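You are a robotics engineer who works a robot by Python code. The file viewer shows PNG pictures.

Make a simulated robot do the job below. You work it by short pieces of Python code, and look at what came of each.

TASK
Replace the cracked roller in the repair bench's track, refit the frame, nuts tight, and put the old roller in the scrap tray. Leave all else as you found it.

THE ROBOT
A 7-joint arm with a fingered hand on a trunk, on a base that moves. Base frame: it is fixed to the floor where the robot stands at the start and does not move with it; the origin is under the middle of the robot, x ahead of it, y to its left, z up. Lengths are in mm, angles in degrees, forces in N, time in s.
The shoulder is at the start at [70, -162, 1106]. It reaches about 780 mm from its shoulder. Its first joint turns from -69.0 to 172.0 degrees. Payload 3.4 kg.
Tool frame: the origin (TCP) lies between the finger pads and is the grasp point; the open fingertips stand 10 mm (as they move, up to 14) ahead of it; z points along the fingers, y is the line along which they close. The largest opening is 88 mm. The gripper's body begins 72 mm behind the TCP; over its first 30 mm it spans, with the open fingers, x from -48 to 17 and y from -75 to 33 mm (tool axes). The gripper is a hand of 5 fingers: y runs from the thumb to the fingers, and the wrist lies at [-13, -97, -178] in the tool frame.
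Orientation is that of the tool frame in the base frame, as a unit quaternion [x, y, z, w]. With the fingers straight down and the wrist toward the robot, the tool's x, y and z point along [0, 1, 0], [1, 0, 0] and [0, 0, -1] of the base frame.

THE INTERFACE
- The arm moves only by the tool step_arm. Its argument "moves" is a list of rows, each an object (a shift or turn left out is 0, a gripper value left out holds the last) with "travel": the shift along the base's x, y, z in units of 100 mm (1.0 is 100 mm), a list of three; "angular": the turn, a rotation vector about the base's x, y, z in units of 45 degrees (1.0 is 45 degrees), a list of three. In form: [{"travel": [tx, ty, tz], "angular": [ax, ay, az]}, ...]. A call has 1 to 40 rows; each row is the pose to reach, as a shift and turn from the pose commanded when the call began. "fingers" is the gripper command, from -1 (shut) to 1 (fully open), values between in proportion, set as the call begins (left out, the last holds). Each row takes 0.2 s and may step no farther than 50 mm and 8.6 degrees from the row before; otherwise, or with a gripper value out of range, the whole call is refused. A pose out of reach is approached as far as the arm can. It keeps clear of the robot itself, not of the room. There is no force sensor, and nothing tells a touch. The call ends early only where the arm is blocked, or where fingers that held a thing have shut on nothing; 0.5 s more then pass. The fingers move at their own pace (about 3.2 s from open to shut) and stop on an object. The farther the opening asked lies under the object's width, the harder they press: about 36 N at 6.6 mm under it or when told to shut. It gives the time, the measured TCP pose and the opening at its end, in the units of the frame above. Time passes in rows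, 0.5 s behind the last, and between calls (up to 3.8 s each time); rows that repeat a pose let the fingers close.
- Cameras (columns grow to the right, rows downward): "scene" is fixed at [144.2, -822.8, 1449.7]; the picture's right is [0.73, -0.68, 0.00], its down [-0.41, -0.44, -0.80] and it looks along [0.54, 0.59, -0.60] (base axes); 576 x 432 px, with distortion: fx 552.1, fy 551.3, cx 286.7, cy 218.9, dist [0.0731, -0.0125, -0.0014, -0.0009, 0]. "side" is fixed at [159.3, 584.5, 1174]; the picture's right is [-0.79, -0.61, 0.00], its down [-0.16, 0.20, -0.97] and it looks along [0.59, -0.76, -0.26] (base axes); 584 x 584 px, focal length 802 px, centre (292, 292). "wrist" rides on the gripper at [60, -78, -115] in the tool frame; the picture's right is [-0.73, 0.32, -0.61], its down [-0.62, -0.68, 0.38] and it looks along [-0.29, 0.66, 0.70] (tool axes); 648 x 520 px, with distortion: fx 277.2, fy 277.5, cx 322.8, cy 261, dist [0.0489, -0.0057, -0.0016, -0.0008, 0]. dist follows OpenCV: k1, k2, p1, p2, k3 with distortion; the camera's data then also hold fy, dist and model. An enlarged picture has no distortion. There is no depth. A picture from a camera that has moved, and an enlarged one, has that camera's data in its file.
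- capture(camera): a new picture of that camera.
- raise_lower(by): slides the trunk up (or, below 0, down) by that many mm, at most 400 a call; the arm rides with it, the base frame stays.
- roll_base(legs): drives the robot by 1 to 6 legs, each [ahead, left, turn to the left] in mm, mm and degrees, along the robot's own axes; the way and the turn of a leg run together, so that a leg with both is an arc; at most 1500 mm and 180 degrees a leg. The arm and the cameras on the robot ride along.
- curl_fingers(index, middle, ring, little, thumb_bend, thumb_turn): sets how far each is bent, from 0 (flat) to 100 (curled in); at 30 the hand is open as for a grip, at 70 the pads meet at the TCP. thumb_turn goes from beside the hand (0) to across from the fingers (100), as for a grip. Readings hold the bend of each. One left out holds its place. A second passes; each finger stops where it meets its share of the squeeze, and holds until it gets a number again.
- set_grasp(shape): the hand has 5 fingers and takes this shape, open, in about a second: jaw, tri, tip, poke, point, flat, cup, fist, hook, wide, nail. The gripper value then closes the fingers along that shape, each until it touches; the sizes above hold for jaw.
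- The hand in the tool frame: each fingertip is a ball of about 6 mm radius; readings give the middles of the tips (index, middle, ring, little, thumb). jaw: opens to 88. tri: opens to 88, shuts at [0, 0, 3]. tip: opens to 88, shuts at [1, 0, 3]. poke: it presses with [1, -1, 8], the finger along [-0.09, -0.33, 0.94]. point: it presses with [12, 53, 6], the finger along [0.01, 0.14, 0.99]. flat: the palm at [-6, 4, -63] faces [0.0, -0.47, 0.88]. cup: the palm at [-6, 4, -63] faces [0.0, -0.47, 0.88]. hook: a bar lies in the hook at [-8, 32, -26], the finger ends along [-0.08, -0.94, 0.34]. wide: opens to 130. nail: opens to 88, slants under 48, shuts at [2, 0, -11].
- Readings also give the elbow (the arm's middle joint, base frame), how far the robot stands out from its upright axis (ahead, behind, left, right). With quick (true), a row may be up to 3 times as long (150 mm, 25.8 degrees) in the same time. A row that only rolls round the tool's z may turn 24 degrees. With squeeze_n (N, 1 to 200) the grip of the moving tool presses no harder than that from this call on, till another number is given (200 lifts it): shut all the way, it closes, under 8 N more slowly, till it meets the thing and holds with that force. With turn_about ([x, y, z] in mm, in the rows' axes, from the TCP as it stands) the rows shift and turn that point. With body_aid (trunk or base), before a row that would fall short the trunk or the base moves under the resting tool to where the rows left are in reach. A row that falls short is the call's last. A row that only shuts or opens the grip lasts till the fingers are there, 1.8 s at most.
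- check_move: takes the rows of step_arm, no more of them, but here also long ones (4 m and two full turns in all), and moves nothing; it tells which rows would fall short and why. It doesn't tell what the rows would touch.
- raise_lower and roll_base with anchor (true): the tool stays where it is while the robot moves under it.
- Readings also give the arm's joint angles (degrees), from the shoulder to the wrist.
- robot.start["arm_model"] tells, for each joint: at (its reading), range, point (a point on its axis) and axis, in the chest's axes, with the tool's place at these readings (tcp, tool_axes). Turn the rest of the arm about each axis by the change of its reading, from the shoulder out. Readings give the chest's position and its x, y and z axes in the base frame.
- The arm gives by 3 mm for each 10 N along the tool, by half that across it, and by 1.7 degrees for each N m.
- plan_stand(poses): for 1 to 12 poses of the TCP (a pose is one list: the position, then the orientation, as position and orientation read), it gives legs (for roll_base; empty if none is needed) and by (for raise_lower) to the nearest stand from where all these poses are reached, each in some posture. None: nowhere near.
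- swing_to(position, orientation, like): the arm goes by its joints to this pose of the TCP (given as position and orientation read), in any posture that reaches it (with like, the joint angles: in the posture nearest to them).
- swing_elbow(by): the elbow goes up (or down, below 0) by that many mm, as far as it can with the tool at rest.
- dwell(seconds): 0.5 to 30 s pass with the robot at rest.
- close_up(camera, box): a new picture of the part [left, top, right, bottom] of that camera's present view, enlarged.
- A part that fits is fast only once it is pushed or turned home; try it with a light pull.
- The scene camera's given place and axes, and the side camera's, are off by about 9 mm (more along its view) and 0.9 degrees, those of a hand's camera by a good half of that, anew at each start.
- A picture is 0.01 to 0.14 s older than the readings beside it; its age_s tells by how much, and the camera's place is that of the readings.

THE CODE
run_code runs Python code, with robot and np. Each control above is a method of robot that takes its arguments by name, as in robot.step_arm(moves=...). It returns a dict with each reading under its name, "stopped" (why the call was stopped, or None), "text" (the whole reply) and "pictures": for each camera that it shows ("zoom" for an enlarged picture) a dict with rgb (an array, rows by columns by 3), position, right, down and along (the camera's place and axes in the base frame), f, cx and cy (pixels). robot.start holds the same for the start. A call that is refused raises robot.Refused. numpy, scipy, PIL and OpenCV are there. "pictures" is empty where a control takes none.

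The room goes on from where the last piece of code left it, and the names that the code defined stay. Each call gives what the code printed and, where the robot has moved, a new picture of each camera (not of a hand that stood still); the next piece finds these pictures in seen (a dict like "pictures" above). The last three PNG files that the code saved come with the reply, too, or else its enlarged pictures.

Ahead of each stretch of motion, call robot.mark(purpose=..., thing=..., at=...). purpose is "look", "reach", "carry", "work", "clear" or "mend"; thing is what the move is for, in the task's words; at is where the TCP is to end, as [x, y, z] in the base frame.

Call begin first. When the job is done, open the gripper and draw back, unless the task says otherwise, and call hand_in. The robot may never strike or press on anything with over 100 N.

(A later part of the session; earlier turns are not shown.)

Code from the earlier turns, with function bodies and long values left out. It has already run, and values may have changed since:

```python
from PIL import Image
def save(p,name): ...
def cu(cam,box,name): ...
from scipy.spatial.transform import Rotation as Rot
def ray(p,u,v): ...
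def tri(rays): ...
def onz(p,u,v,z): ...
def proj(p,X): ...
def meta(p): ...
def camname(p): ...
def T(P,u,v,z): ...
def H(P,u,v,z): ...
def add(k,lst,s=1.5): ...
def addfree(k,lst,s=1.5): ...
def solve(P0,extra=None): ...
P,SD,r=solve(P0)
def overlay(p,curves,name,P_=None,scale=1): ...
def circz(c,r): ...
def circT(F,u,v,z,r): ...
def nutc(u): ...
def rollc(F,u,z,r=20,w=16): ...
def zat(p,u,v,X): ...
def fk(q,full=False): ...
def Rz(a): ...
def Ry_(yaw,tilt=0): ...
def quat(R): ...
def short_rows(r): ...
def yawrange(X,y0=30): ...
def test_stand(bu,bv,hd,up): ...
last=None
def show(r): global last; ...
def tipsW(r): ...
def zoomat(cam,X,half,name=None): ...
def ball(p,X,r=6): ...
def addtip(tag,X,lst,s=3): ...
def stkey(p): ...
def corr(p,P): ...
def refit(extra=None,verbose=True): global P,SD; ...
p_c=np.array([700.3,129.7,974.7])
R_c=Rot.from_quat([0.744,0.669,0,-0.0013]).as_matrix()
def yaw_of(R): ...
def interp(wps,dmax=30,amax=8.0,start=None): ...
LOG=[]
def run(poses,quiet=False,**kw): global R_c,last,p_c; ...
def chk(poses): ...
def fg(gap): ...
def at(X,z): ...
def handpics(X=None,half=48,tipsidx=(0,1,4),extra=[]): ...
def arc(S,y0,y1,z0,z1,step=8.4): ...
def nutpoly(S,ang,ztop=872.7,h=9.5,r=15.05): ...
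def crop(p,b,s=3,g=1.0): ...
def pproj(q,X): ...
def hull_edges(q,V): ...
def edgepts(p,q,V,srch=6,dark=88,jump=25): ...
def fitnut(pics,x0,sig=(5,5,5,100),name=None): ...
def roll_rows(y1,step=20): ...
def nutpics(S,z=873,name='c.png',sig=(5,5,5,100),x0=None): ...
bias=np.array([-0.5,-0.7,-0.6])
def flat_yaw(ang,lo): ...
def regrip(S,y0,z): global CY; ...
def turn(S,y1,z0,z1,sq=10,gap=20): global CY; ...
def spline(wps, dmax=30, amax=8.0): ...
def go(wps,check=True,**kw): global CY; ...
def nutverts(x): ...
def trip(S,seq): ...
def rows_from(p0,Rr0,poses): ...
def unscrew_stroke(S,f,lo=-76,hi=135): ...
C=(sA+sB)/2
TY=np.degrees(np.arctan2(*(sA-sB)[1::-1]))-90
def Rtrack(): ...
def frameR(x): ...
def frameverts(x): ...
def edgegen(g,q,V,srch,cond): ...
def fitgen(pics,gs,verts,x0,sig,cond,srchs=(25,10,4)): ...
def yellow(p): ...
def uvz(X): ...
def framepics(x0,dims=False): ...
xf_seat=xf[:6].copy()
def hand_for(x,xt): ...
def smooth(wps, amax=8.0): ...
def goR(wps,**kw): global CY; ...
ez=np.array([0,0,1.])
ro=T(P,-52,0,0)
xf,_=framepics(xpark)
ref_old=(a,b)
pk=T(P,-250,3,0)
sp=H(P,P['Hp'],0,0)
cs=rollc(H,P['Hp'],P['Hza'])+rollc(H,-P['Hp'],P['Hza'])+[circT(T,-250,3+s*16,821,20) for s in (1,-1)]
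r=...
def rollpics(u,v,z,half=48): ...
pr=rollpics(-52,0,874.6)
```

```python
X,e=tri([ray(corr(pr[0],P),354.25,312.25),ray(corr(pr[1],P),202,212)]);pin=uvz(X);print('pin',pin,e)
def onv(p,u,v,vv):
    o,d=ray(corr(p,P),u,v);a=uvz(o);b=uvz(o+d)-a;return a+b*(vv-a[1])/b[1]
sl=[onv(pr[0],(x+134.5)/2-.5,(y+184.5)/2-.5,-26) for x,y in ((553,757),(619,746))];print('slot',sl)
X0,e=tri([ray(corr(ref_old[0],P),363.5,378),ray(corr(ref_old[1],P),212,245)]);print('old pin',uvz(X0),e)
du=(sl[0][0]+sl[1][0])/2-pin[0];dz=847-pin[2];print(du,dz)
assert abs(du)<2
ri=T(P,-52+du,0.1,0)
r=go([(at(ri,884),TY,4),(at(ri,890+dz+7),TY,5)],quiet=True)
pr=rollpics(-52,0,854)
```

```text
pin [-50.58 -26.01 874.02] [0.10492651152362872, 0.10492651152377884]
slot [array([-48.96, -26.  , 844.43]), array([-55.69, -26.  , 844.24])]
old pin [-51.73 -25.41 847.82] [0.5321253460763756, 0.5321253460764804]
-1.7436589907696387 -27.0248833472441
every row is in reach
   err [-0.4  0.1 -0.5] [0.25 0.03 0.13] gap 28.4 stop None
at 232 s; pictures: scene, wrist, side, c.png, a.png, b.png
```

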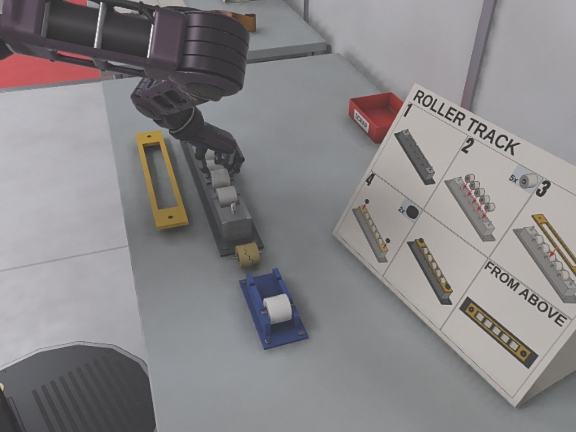

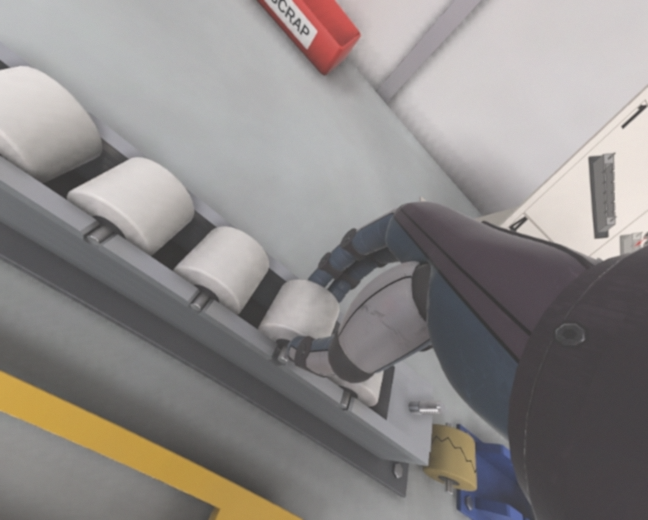

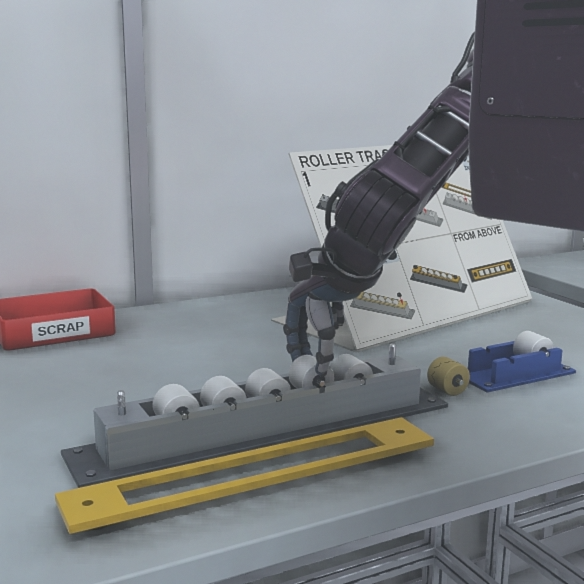

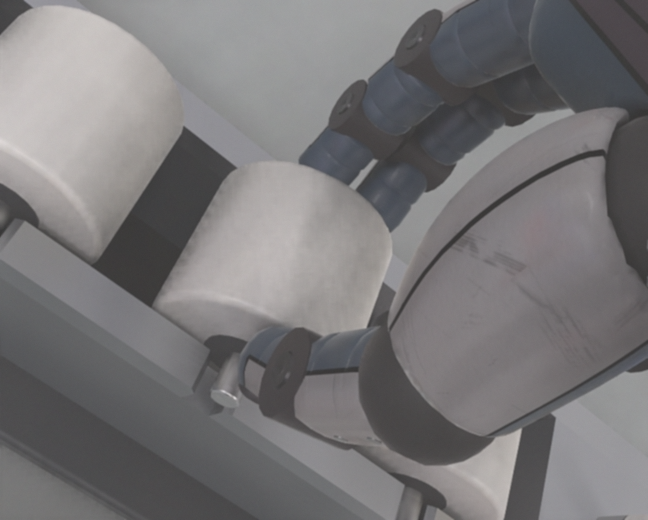

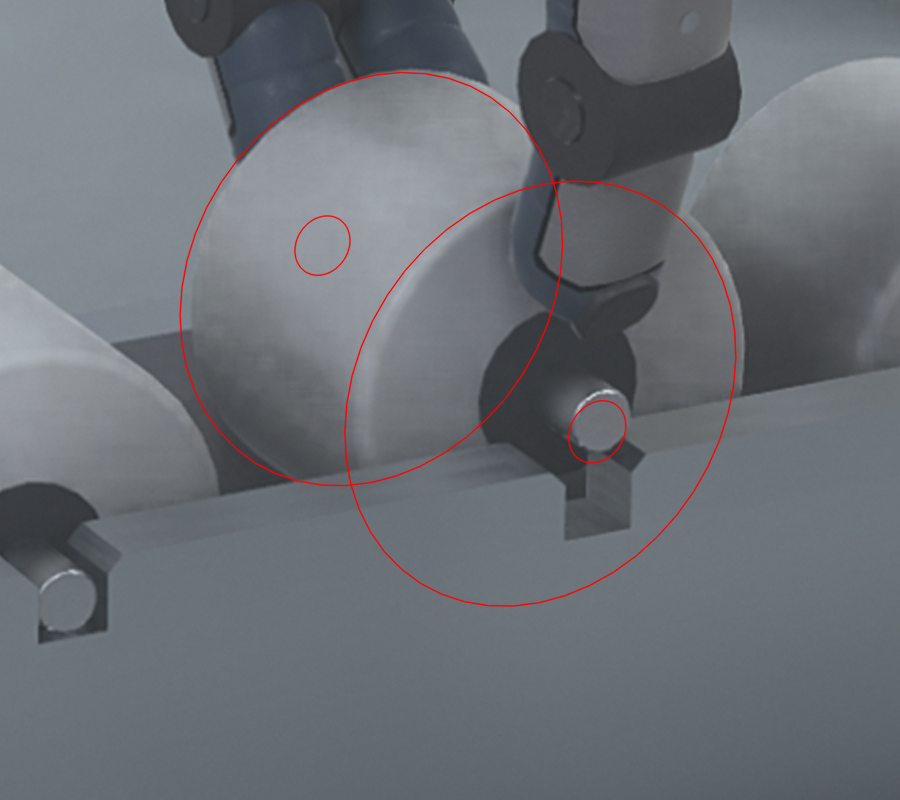

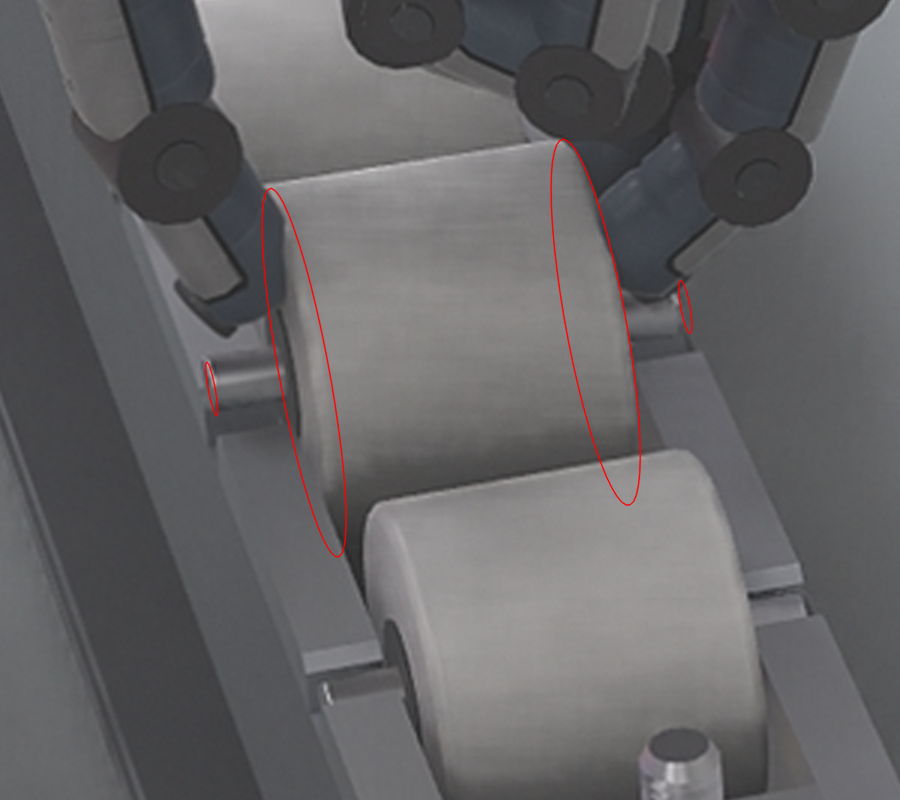

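```python
ri=T(P,-52+du+.4,0.1,0)
r=run(interp([(at(ri,862.3)-bias,Ry_(TY+.4),2)]),quiet=True);CY=TY+.4
robot.mark(purpose='clear',thing='spare roller',at=at(ri,862.3).tolist())
r=run([(p_c,R_c)],quiet=True,fingers=fg(46))
pr=rollpics(-52.2,0,847.3)
```

```text
err [-0.   0.1  1.4] [ 0.32 -0.07 -0.27] gap 28.4 stop None
   err [ 0.9  0.8 -0.9] [ 0.25  0.03 -0.27] gap 45.9 stop None
at 235 s; pictures: scene, wrist, side, c.png, a.png, b.png
```

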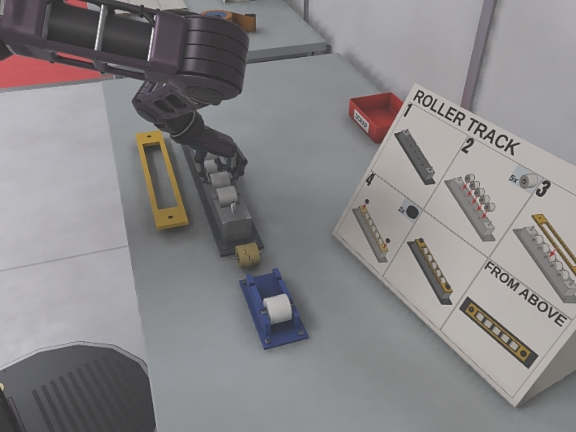

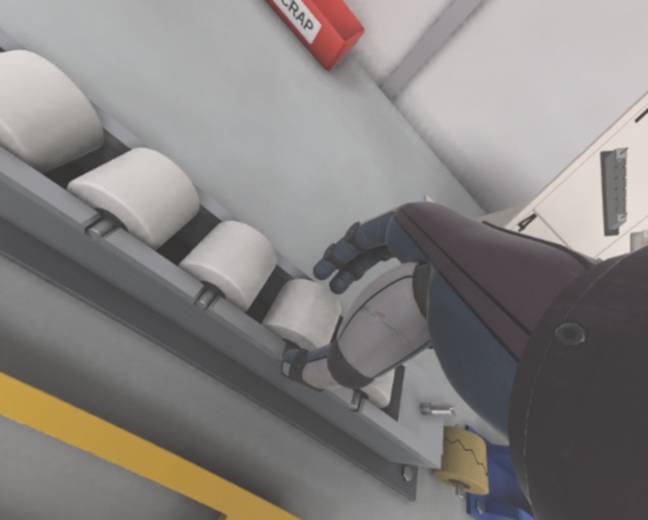

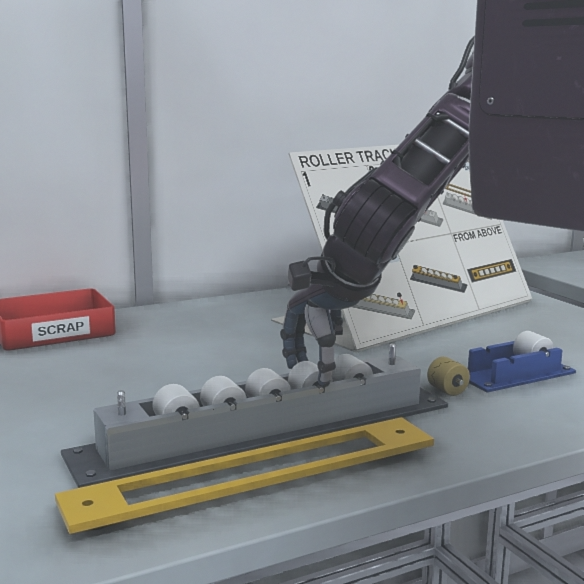

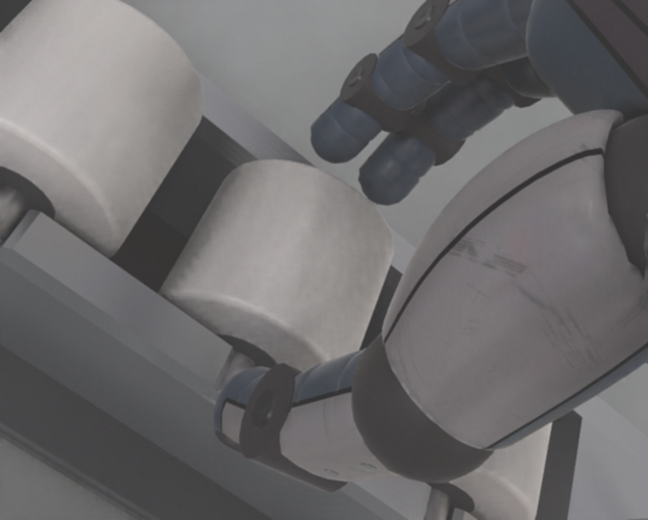

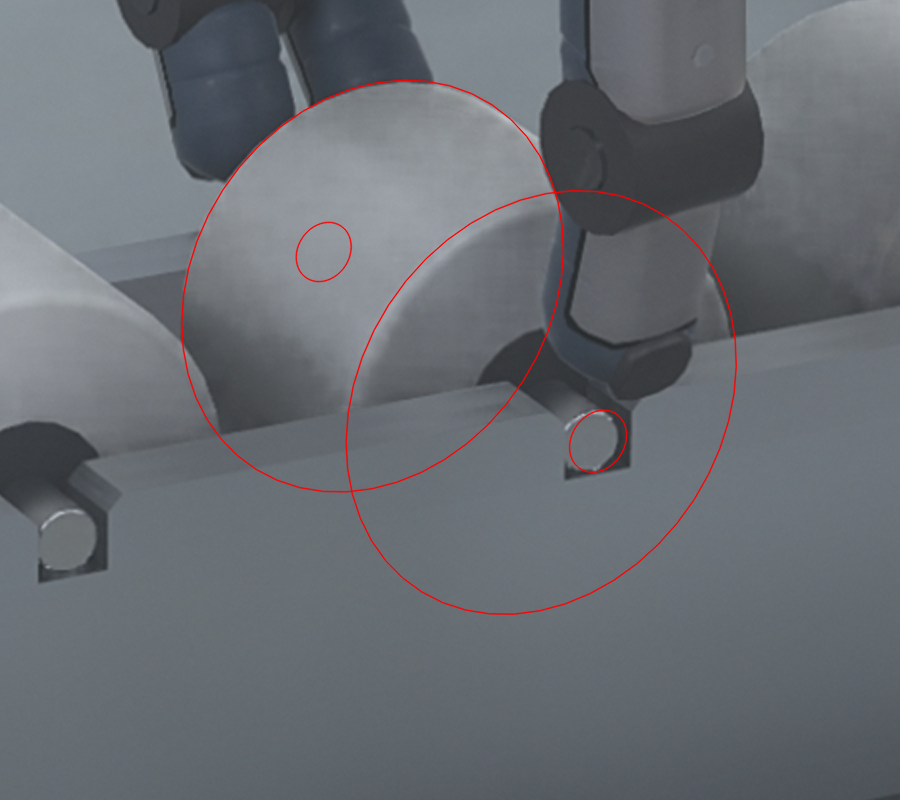

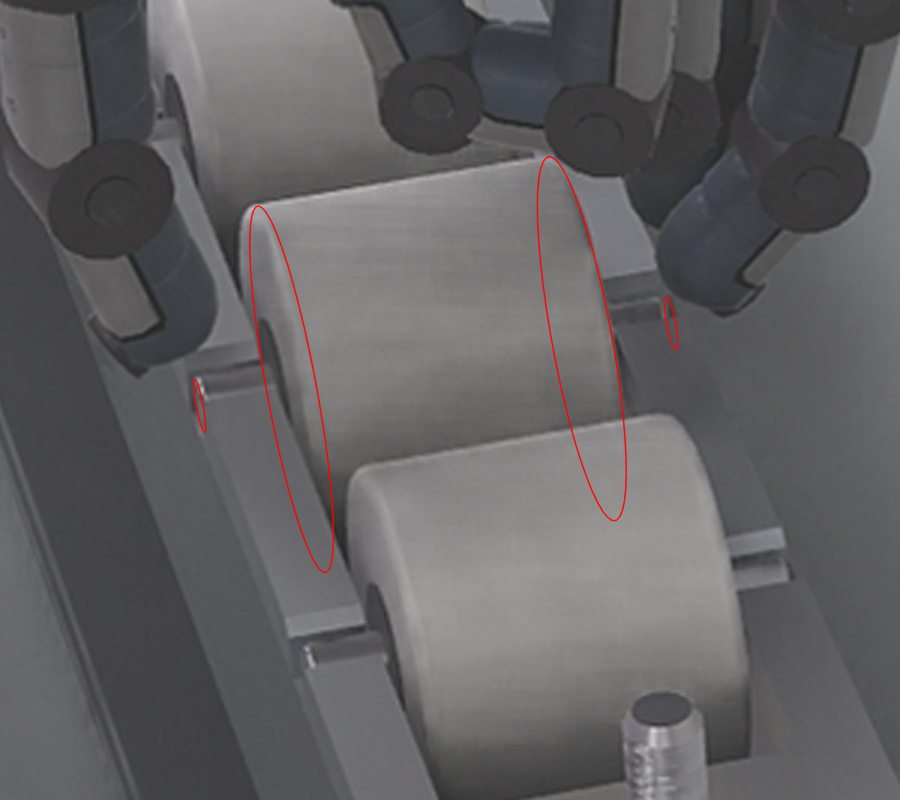

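```python
g=xf[:3].copy();gy=TY+xf[3]
robot.mark(purpose='reach',thing='frame',at=at(g,822.4).tolist())
r=go([(at(ri,884),TY,10),(T(P,-25,-35,895),TY),(T(P,50,-100,880),gy),(at(g,845),gy,20),(at(g,822.4),gy,8)],fingers=fg(72),quiet=True)
r=run([(p_c,R_c)],fingers=fg(46),squeeze_n=14)
assert 49<r['finger_gap']<58
robot.mark(purpose='carry',thing='frame',at=at(C,858.6).tolist())
r=go([(at(g,832),gy,4),(at(g,875),gy,15),(T(P,40,-80,902),TY,18),(T(P,4,-8,904),TY,18),(at(C,895),TY,6)])
xf,_=framepics([C[0],C[1],895.5,0,0,0])
```

```text
every row is in reach
   err [-0.3 -0.7 -0.4] [0.1  0.06 0.01] gap 72.3 stop None
t 239.6 stop None pos [604.9, 67.7, 822.2] yaw -24.9 zax [-0.  0. -1.] gap 52.9 bend [46.0, 46.0, 98.0, 99.0, 47.0, 99.0]
   tips [[6.4, 32.6, 2.4], [-7.0, 33.3, 2.9], [-21.1, -6.0, -49.0], [-29.5, -6.8, -55.5], [-0.4, -32.3, 2.4]] q [84.8, -4.3, -143.7, 113.6, 40.1, -80.1, 161.1] chest [245.2, 104.3, 1245.6]
   err [-0.3 -0.5 -0.8] [0.1  0.06 0.01] gap 52.9 stop None
every row is in reach
t 243.7 stop None pos [673.6, -31.5, 895.2] yaw -24.7 zax [ 0. -0. -1.] gap 51.1 bend [46.0, 46.0, 100.0, 100.0, 48.0, 100.0]
   tips [[7.4, 32.1, 2.8], [-7.0, 33.3, 2.9], [-20.6, -3.6, -54.7], [-31.0, -5.0, -58.8], [-0.7, -32.8, 1.8]] q [97.0, 20.5, -140.0, 119.8, 36.6, -72.1, 141.0] chest [245.4, 102.4, 1246.8]
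   err [-2.4 -0.2 -0.4] [-0.03 -0.16 -0.12] gap 51.1 stop None
frame [673.54 -32.64 895.39   0.78  -0.98  -0.59] [346, 329, 34, 263] 0.12 uvz [ -1.42  -1.56 895.39] holes(bottom) [array([158.68,  -3.66, 890.13]), array([-161.24,    0.7 ,  884.66])]
at 244 s; pictures: scene, wrist, side, a.png, b.png
```

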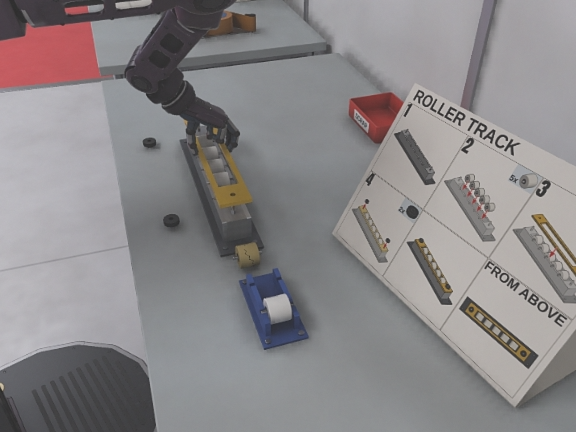

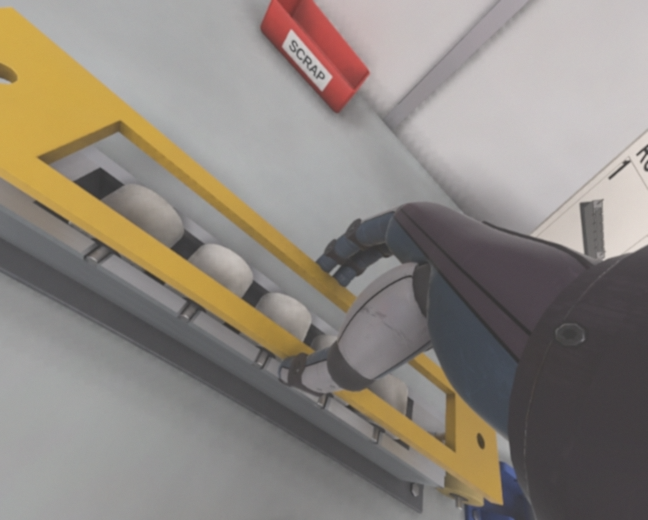

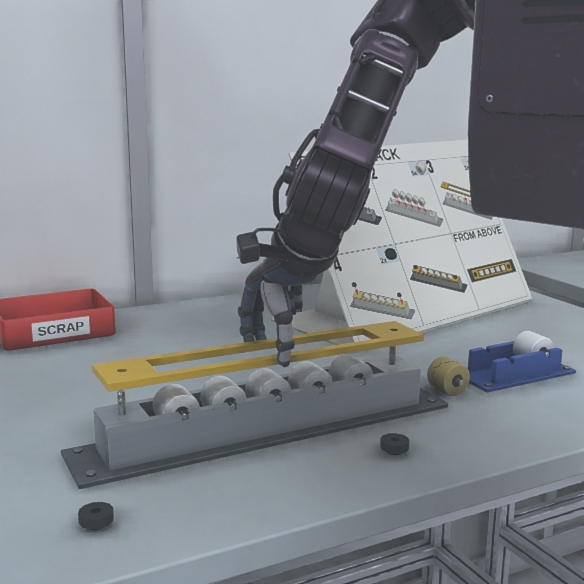

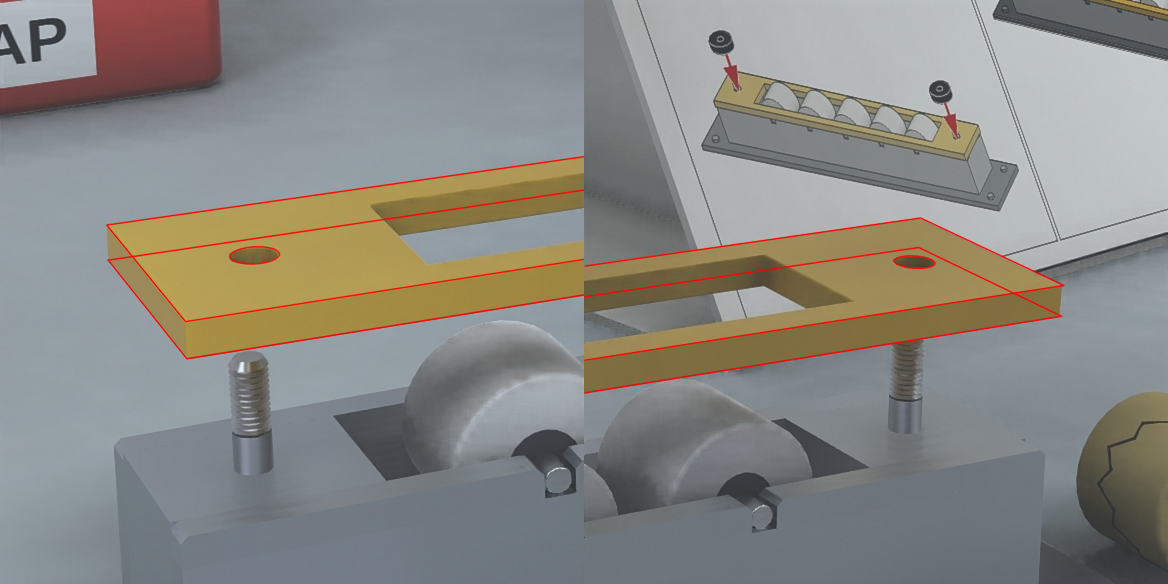

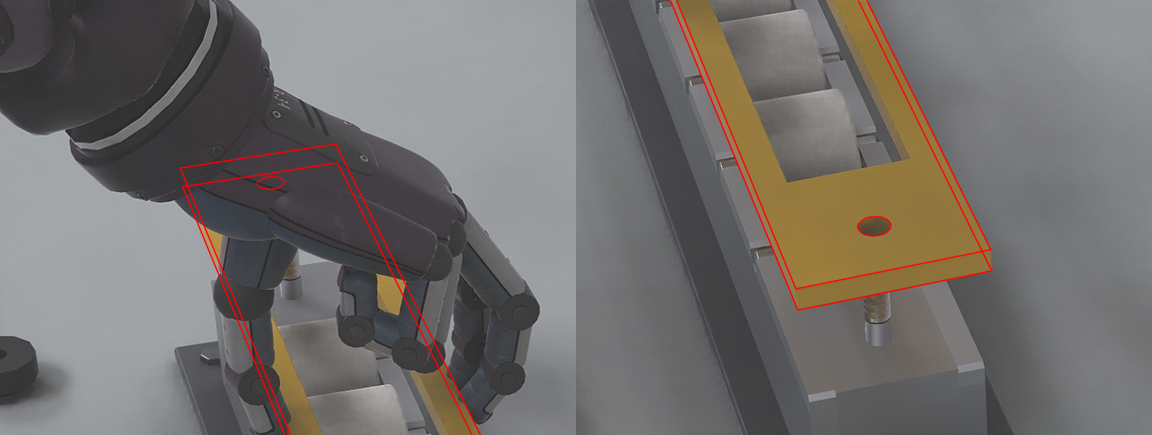

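```python
xt=np.array([xf_seat[0],xf_seat[1],886.0,0.03,0,-0.16])
pt,Rt=hand_for(xf,xt)
r=run(interp([(pt,Rt,3.5)]),quiet=True)
xf,_=framepics(xt)
```

```text
err [-1.9 -0.1  0.5] [-0.03 -0.05  0.05] gap 50.8 stop None
frame [676.34 -31.79 886.32  -0.06   1.11   0.22] [356, 330, 38, 248] 0.14 uvz [  0.52   0.63 886.32] holes(bottom) [array([160.34,   0.77, 875.22]), array([-159.6 ,    0.43,  881.42])]
at 245 s; pictures: scene, wrist, side, a.png, b.png
```

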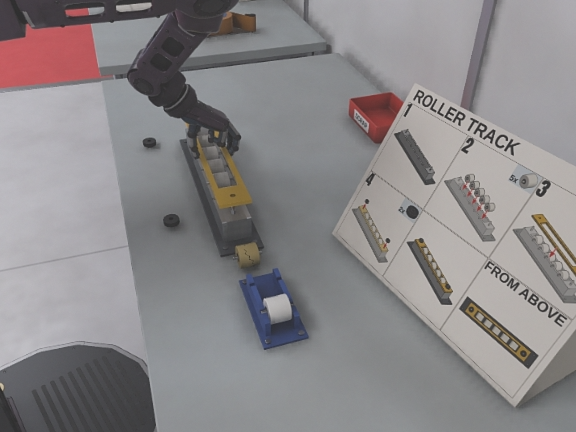

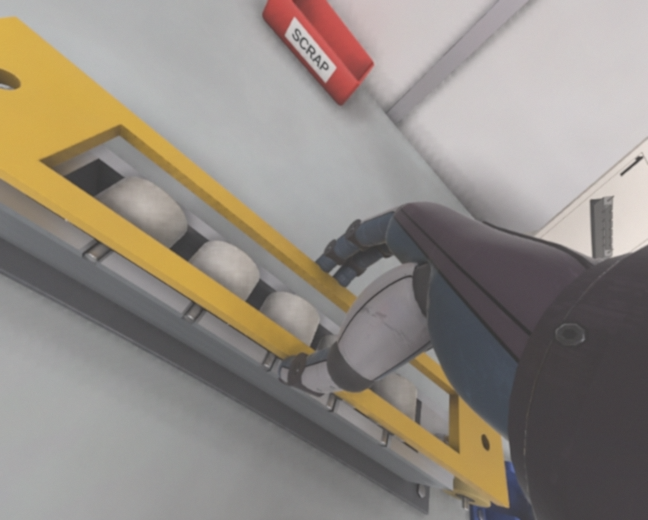

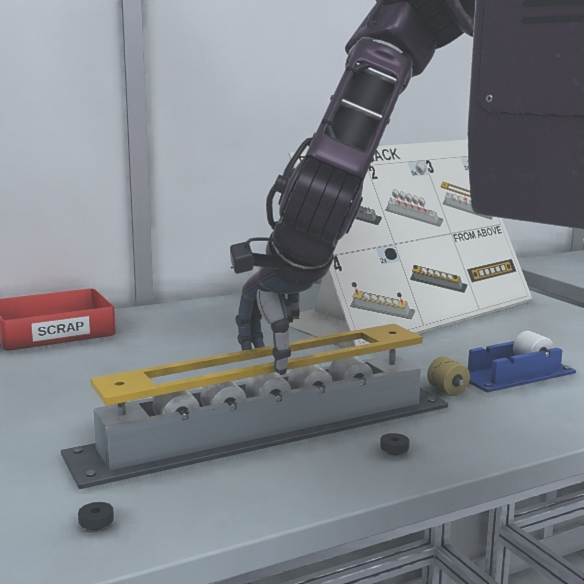

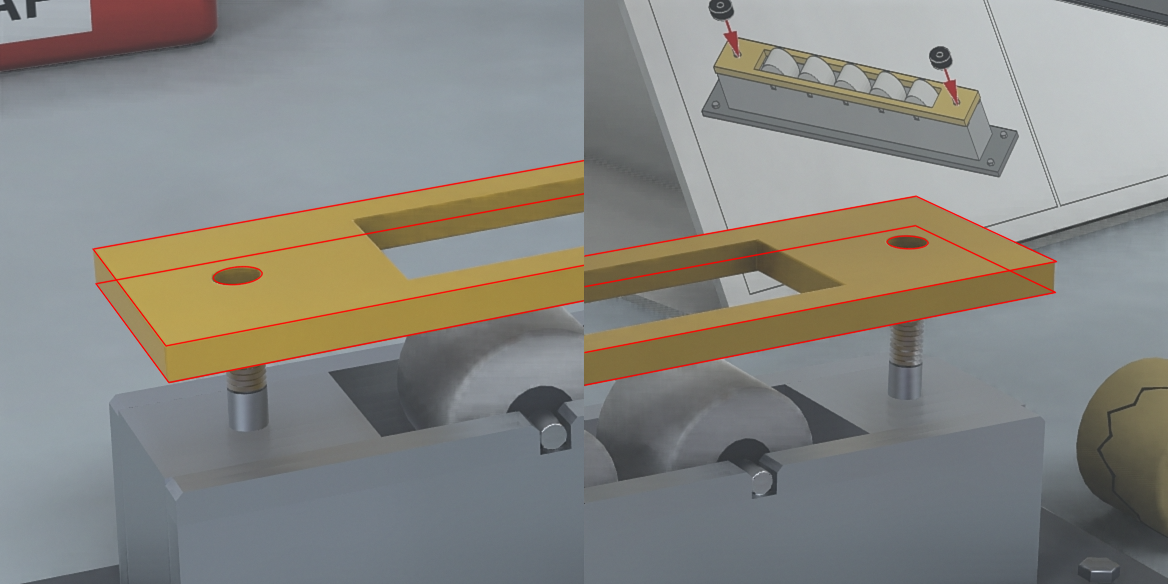

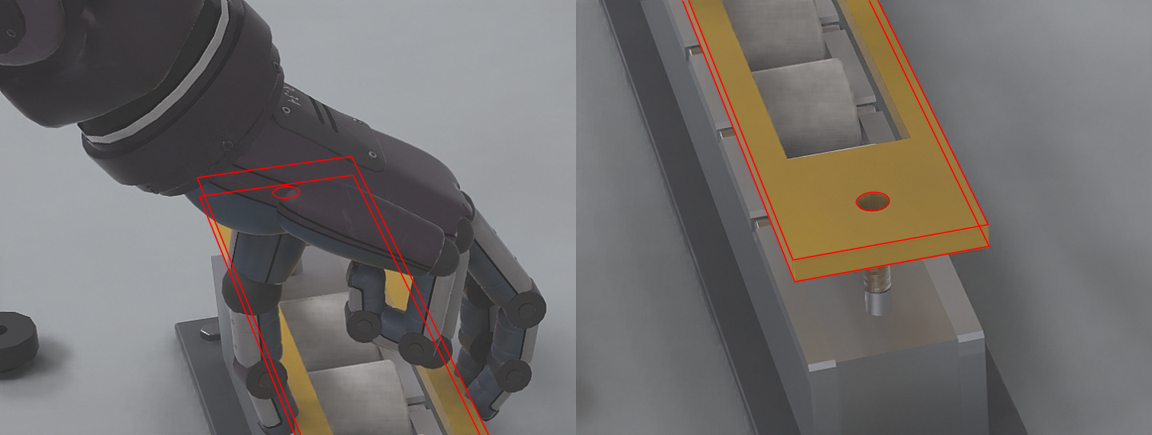

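```python
xt=np.array([xf_seat[0]+.2,xf_seat[1]+.1,882.0,0.0,0.8,0.1])
pt,Rt=hand_for(xf,xt)
r=run(interp([(pt,Rt,2.2),(pt-8*ez,Rt,2)]),quiet=True)
xf,_=framepics(xt-[0,0,8,0,.2,0])
```

```text
err [-0.3  0.9  6.4] [-0.12 -0.26 -0.1 ] gap 51.8 stop None
frame [675.62 -30.24 883.23  -1.86  -0.03   0.28] [357, 338, 28, 236] 0.11 uvz [  1.63  -0.67 883.23] holes(bottom) [array([161.55,   4.49, 875.31]), array([-158.28,   -5.91,  875.14])]
at 246 s; pictures: scene, wrist, side, a.png, b.png
```

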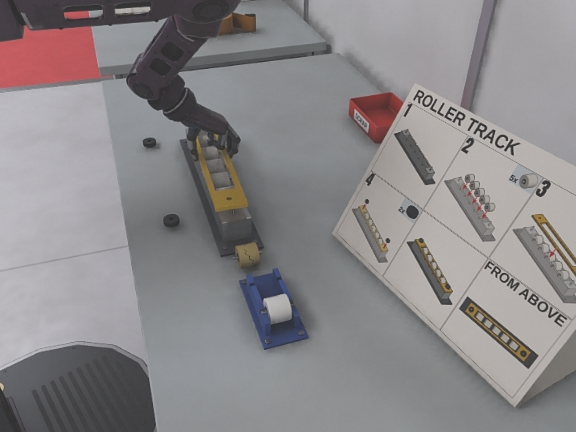

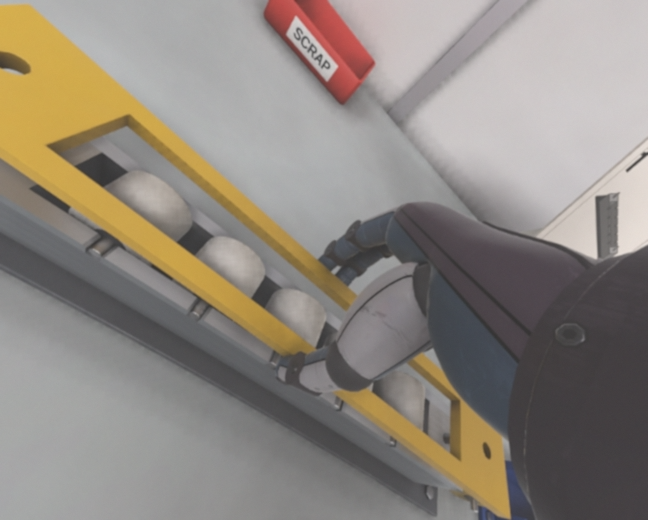

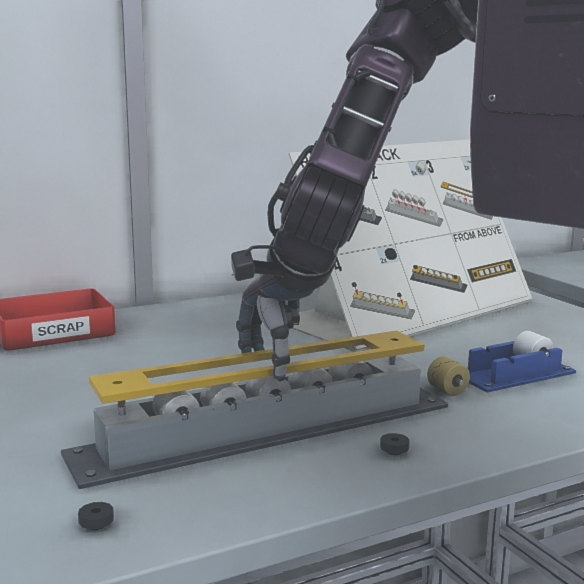

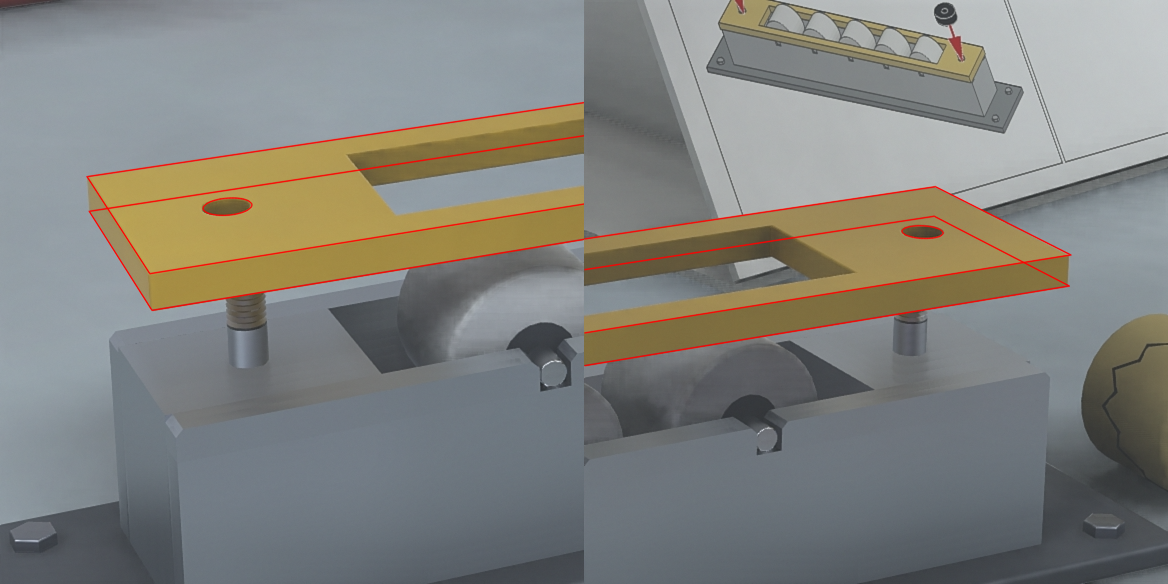

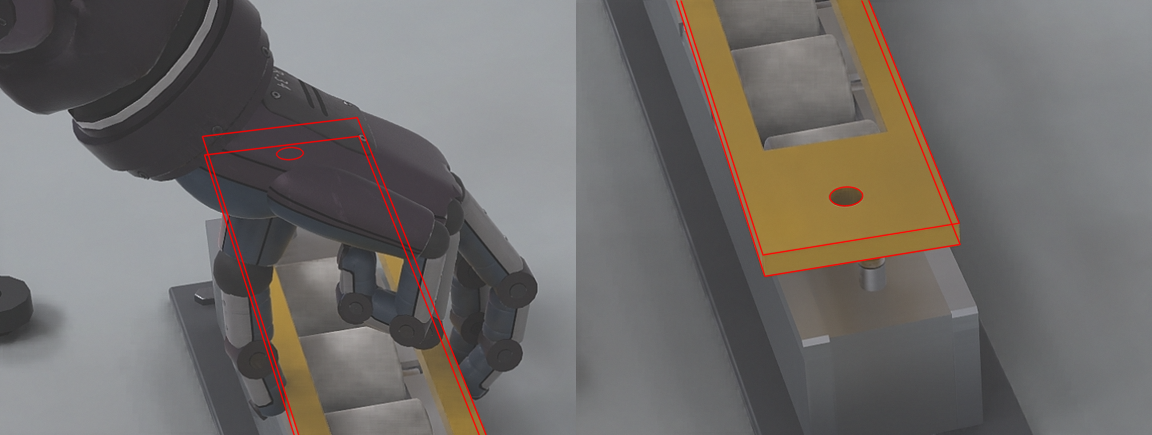

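```python
show(last);print(p_c)
robot.mark(purpose='mend',thing='frame',at=at(C,858.6).tolist())
r=run(interp([(p_c+7.5*ez,R_c,4)]))
xf,_=framepics(xf)
```

```text
t 246.3 stop None pos [676.8, -30.0, 880.2] yaw -25.4 zax [-0.01 -0.01 -1.  ] gap 51.8 bend [45.0, 47.0, 100.0, 100.0, 49.0, 99.0]
   tips [[7.9, 33.4, 3.3], [-7.9, 32.4, 3.4], [-22.1, -3.1, -55.2], [-31.0, -5.0, -58.8], [1.1, -33.1, 2.3]] q [94.2, 19.4, -139.8, 116.6, 36.2, -71.9, 140.7] chest [244.3, 103.5, 1247.9]
[677.12 -30.87 873.84]
t 246.9 stop None pos [676.4, -30.0, 881.8] yaw -25.4 zax [-0.01 -0.01 -1.  ] gap 51.8 bend [45.0, 46.0, 100.0, 100.0, 49.0, 99.0]
   tips [[7.9, 33.4, 3.3], [-7.0, 32.9, 3.0], [-22.1, -3.1, -55.2], [-31.0, -5.0, -58.8], [1.1, -33.1, 2.3]] q [94.5, 19.7, -139.5, 117.0, 36.8, -72.1, 140.3] chest [245.5, 103.8, 1247.9]
   err [-0.7  0.9  0.5] [-0.14 -0.01 -0.1 ] gap 51.8 stop None
frame [675.69 -30.97 883.31  -1.62  -0.02   0.75] [344, 332, 17, 245] 0.11 uvz [  1.    -0.3  883.31] holes(bottom) [array([160.94,   4.11, 875.36]), array([-158.93,   -4.92,  875.26])]
at 247 s; pictures: scene, wrist, side, a.png, b.png
```

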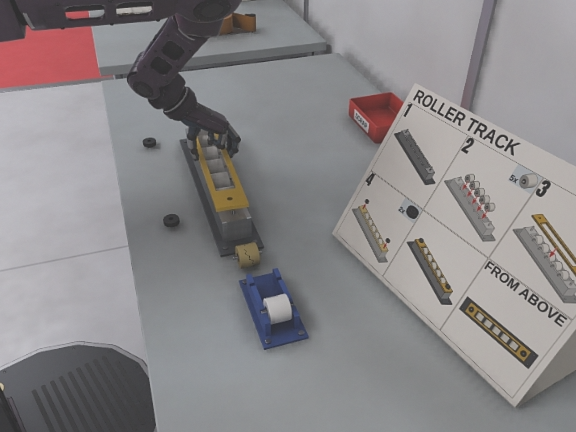

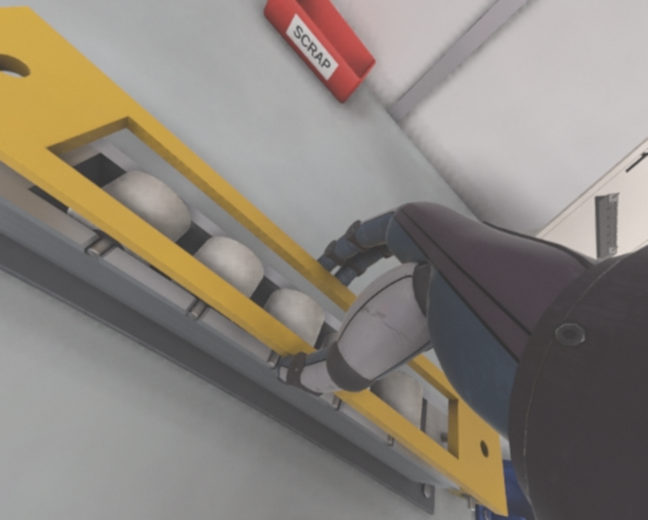

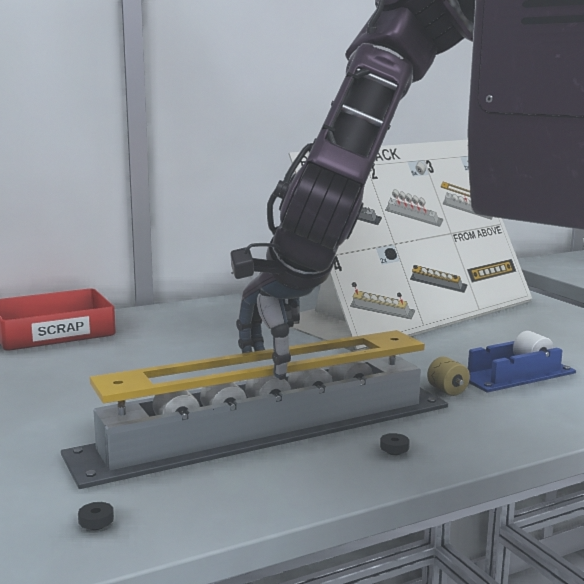

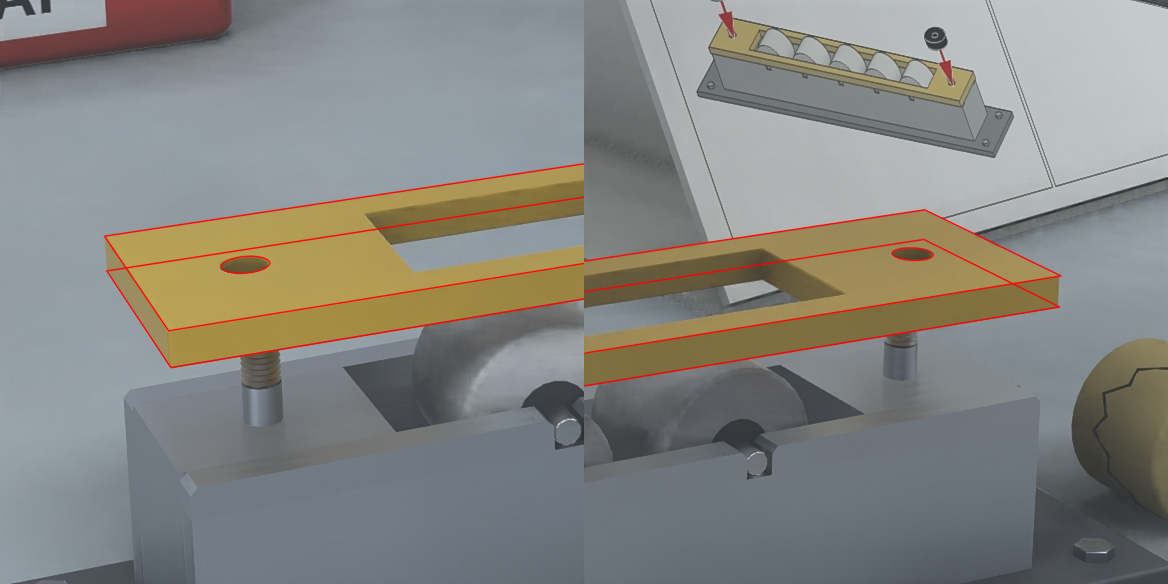

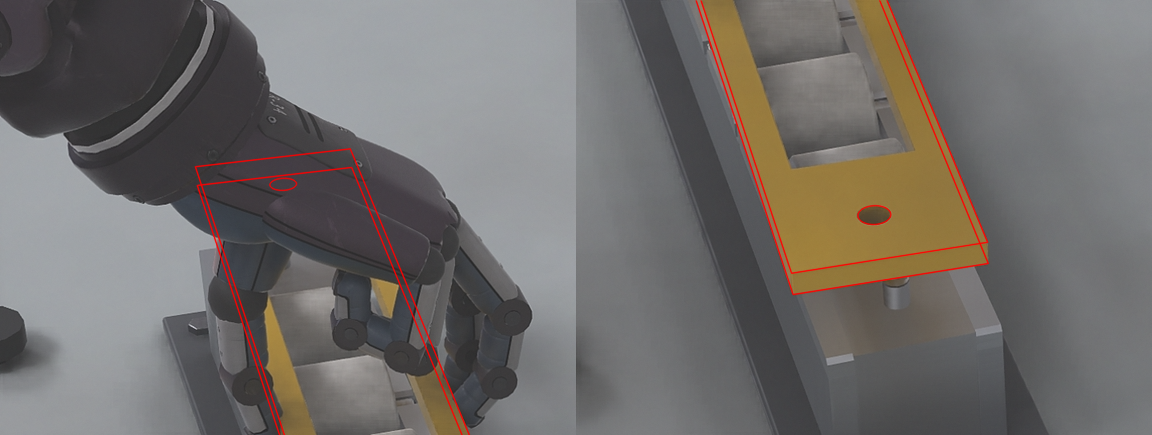

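```python
xt=np.array([xf_seat[0]+.1,xf_seat[1]+.05,xf[2]+1.2,0.0,xf[4],xf[5]])
pt,Rt=hand_for(xf,xt)
r=run(interp([(pt,Rt,2)],amax=.45),quiet=True)
xf,_=framepics(xt)
```

```text
err [-1.4 -0.9  1.6] [-0.01  0.22 -0.23] gap 51.3 stop None
frame [674.68 -32.49 885.1    1.3   -0.73   0.81] [347, 329, 43, 262] 0.12 uvz [ -0.81  -0.59 885.1 ] holes(bottom) [array([159.23,  -4.33, 879.12]), array([-160.66,    2.92,  875.07])]
at 248 s; pictures: scene, wrist, side, a.png, b.png
```

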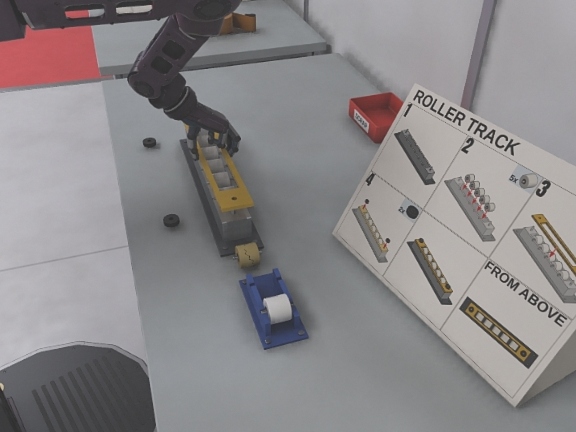

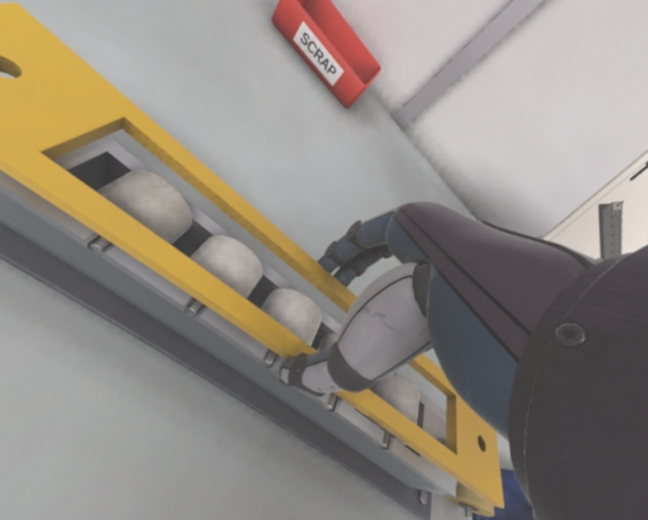

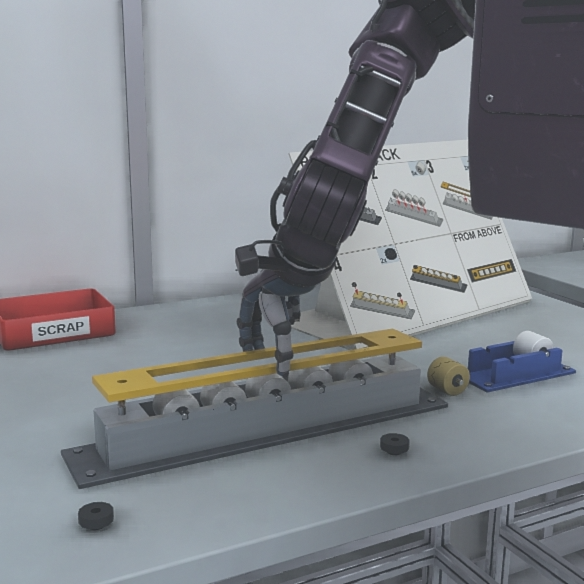

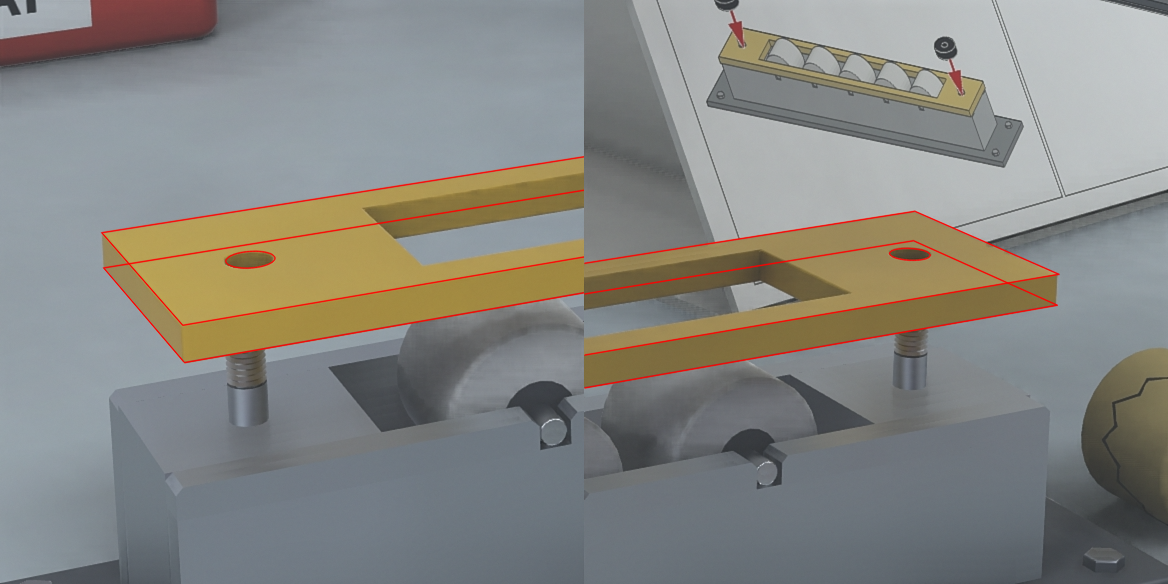

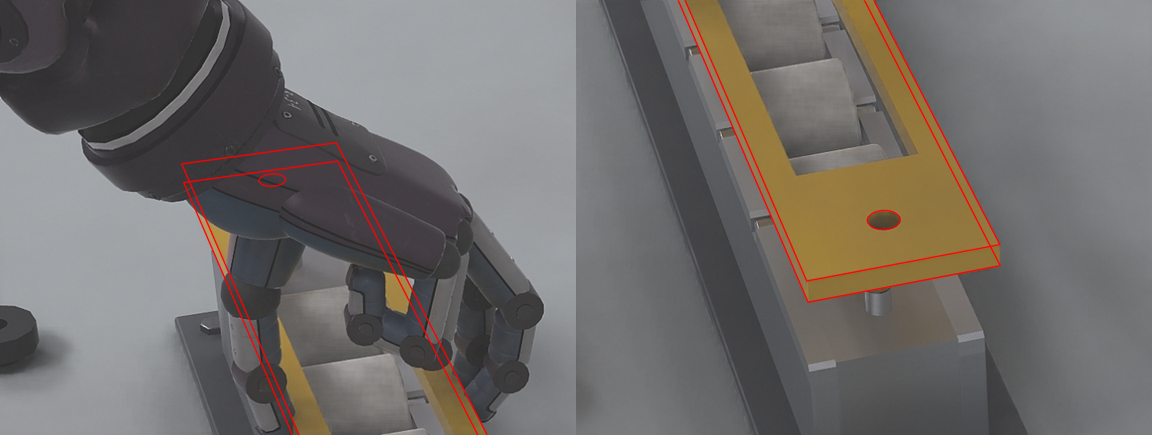

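```python
xf,_=framepics(xf)
xf,_=framepics(xf)
print(yaw_of(R_c)-TY, uvz(p_c+bias))
for pc_,Rc_,l in LOG[-7:]:
    print(l['t'],uvz(pc_+bias),Rot.from_matrix(Rtrack().T@Rc_@Ry_(TY).T@Rtrack()).as_euler('ZYX',degrees=True),l['bend'],[l['fingertips'][i] for i in (0,1,4)])
```

```text
frame [674.66 -32.45 885.12   1.3   -0.73   0.81] [356, 334, 42, 262] 0.1 uvz [ -0.78  -0.62 885.12] holes(bottom) [array([159.26,  -4.36, 879.15]), array([-160.63,    2.88,  875.1 ])]
frame [674.66 -32.45 885.12   1.3   -0.73   0.81] [356, 334, 43, 259] 0.11 uvz [ -0.78  -0.62 885.12] holes(bottom) [array([159.26,  -4.36, 879.15]), array([-160.63,    2.88,  875.1 ])]
0.9288095366798714 [ -0.15   0.99 881.94]
238.4 [  60.97 -105.85  822.4 ] [-0.29  0.    0.  ] [37.0, 37.0, 95.0, 96.0, 37.0, 98.0] [[6.9, 42.4, 4.6], [-7.4, 42.9, 3.4], [0.7, -42.7, 2.6]]
239.6 [  60.97 -105.85  822.4 ] [-0.29  0.    0.  ] [46.0, 46.0, 98.0, 99.0, 47.0, 99.0] [[6.4, 32.6, 2.4], [-7.0, 33.3, 2.9], [-0.4, -32.3, 2.4]]
243.7 [  0.  -0. 895.] [-0.  0.  0.] [46.0, 46.0, 100.0, 100.0, 48.0, 100.0] [[7.4, 32.1, 2.8], [-7.0, 33.3, 2.9], [-0.7, -32.8, 1.8]]
244.8 [  1.29   1.44 885.55] [-0.74  0.99  0.42] [46.0, 46.0, 100.0, 100.0, 49.0, 100.0] [[7.5, 33.0, 3.1], [-7.0, 33.3, 2.9], [-0.7, -32.8, 1.8]]
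246.3 [  0.83   0.79 873.24] [-0.68  0.67  0.3 ] [45.0, 47.0, 100.0, 100.0, 49.0, 99.0] [[7.9, 33.4, 3.3], [-7.9, 32.4, 3.4], [1.1, -33.1, 2.3]]
246.9 [  0.83   0.79 880.74] [-0.68  0.67  0.3 ] [45.0, 46.0, 100.0, 100.0, 49.0, 99.0] [[7.9, 33.4, 3.3], [-7.0, 32.9, 3.0], [1.1, -33.1, 2.3]]
248.1 [ -0.15   0.99 881.94] [0.93 0.67 0.3 ] [46.0, 46.0, 100.0, 100.0, 48.0, 100.0] [[6.9, 32.2, 4.1], [-7.0, 32.9, 3.0], [-0.9, -33.0, 2.8]]
at 248 s; pictures: a.png, b.png
```

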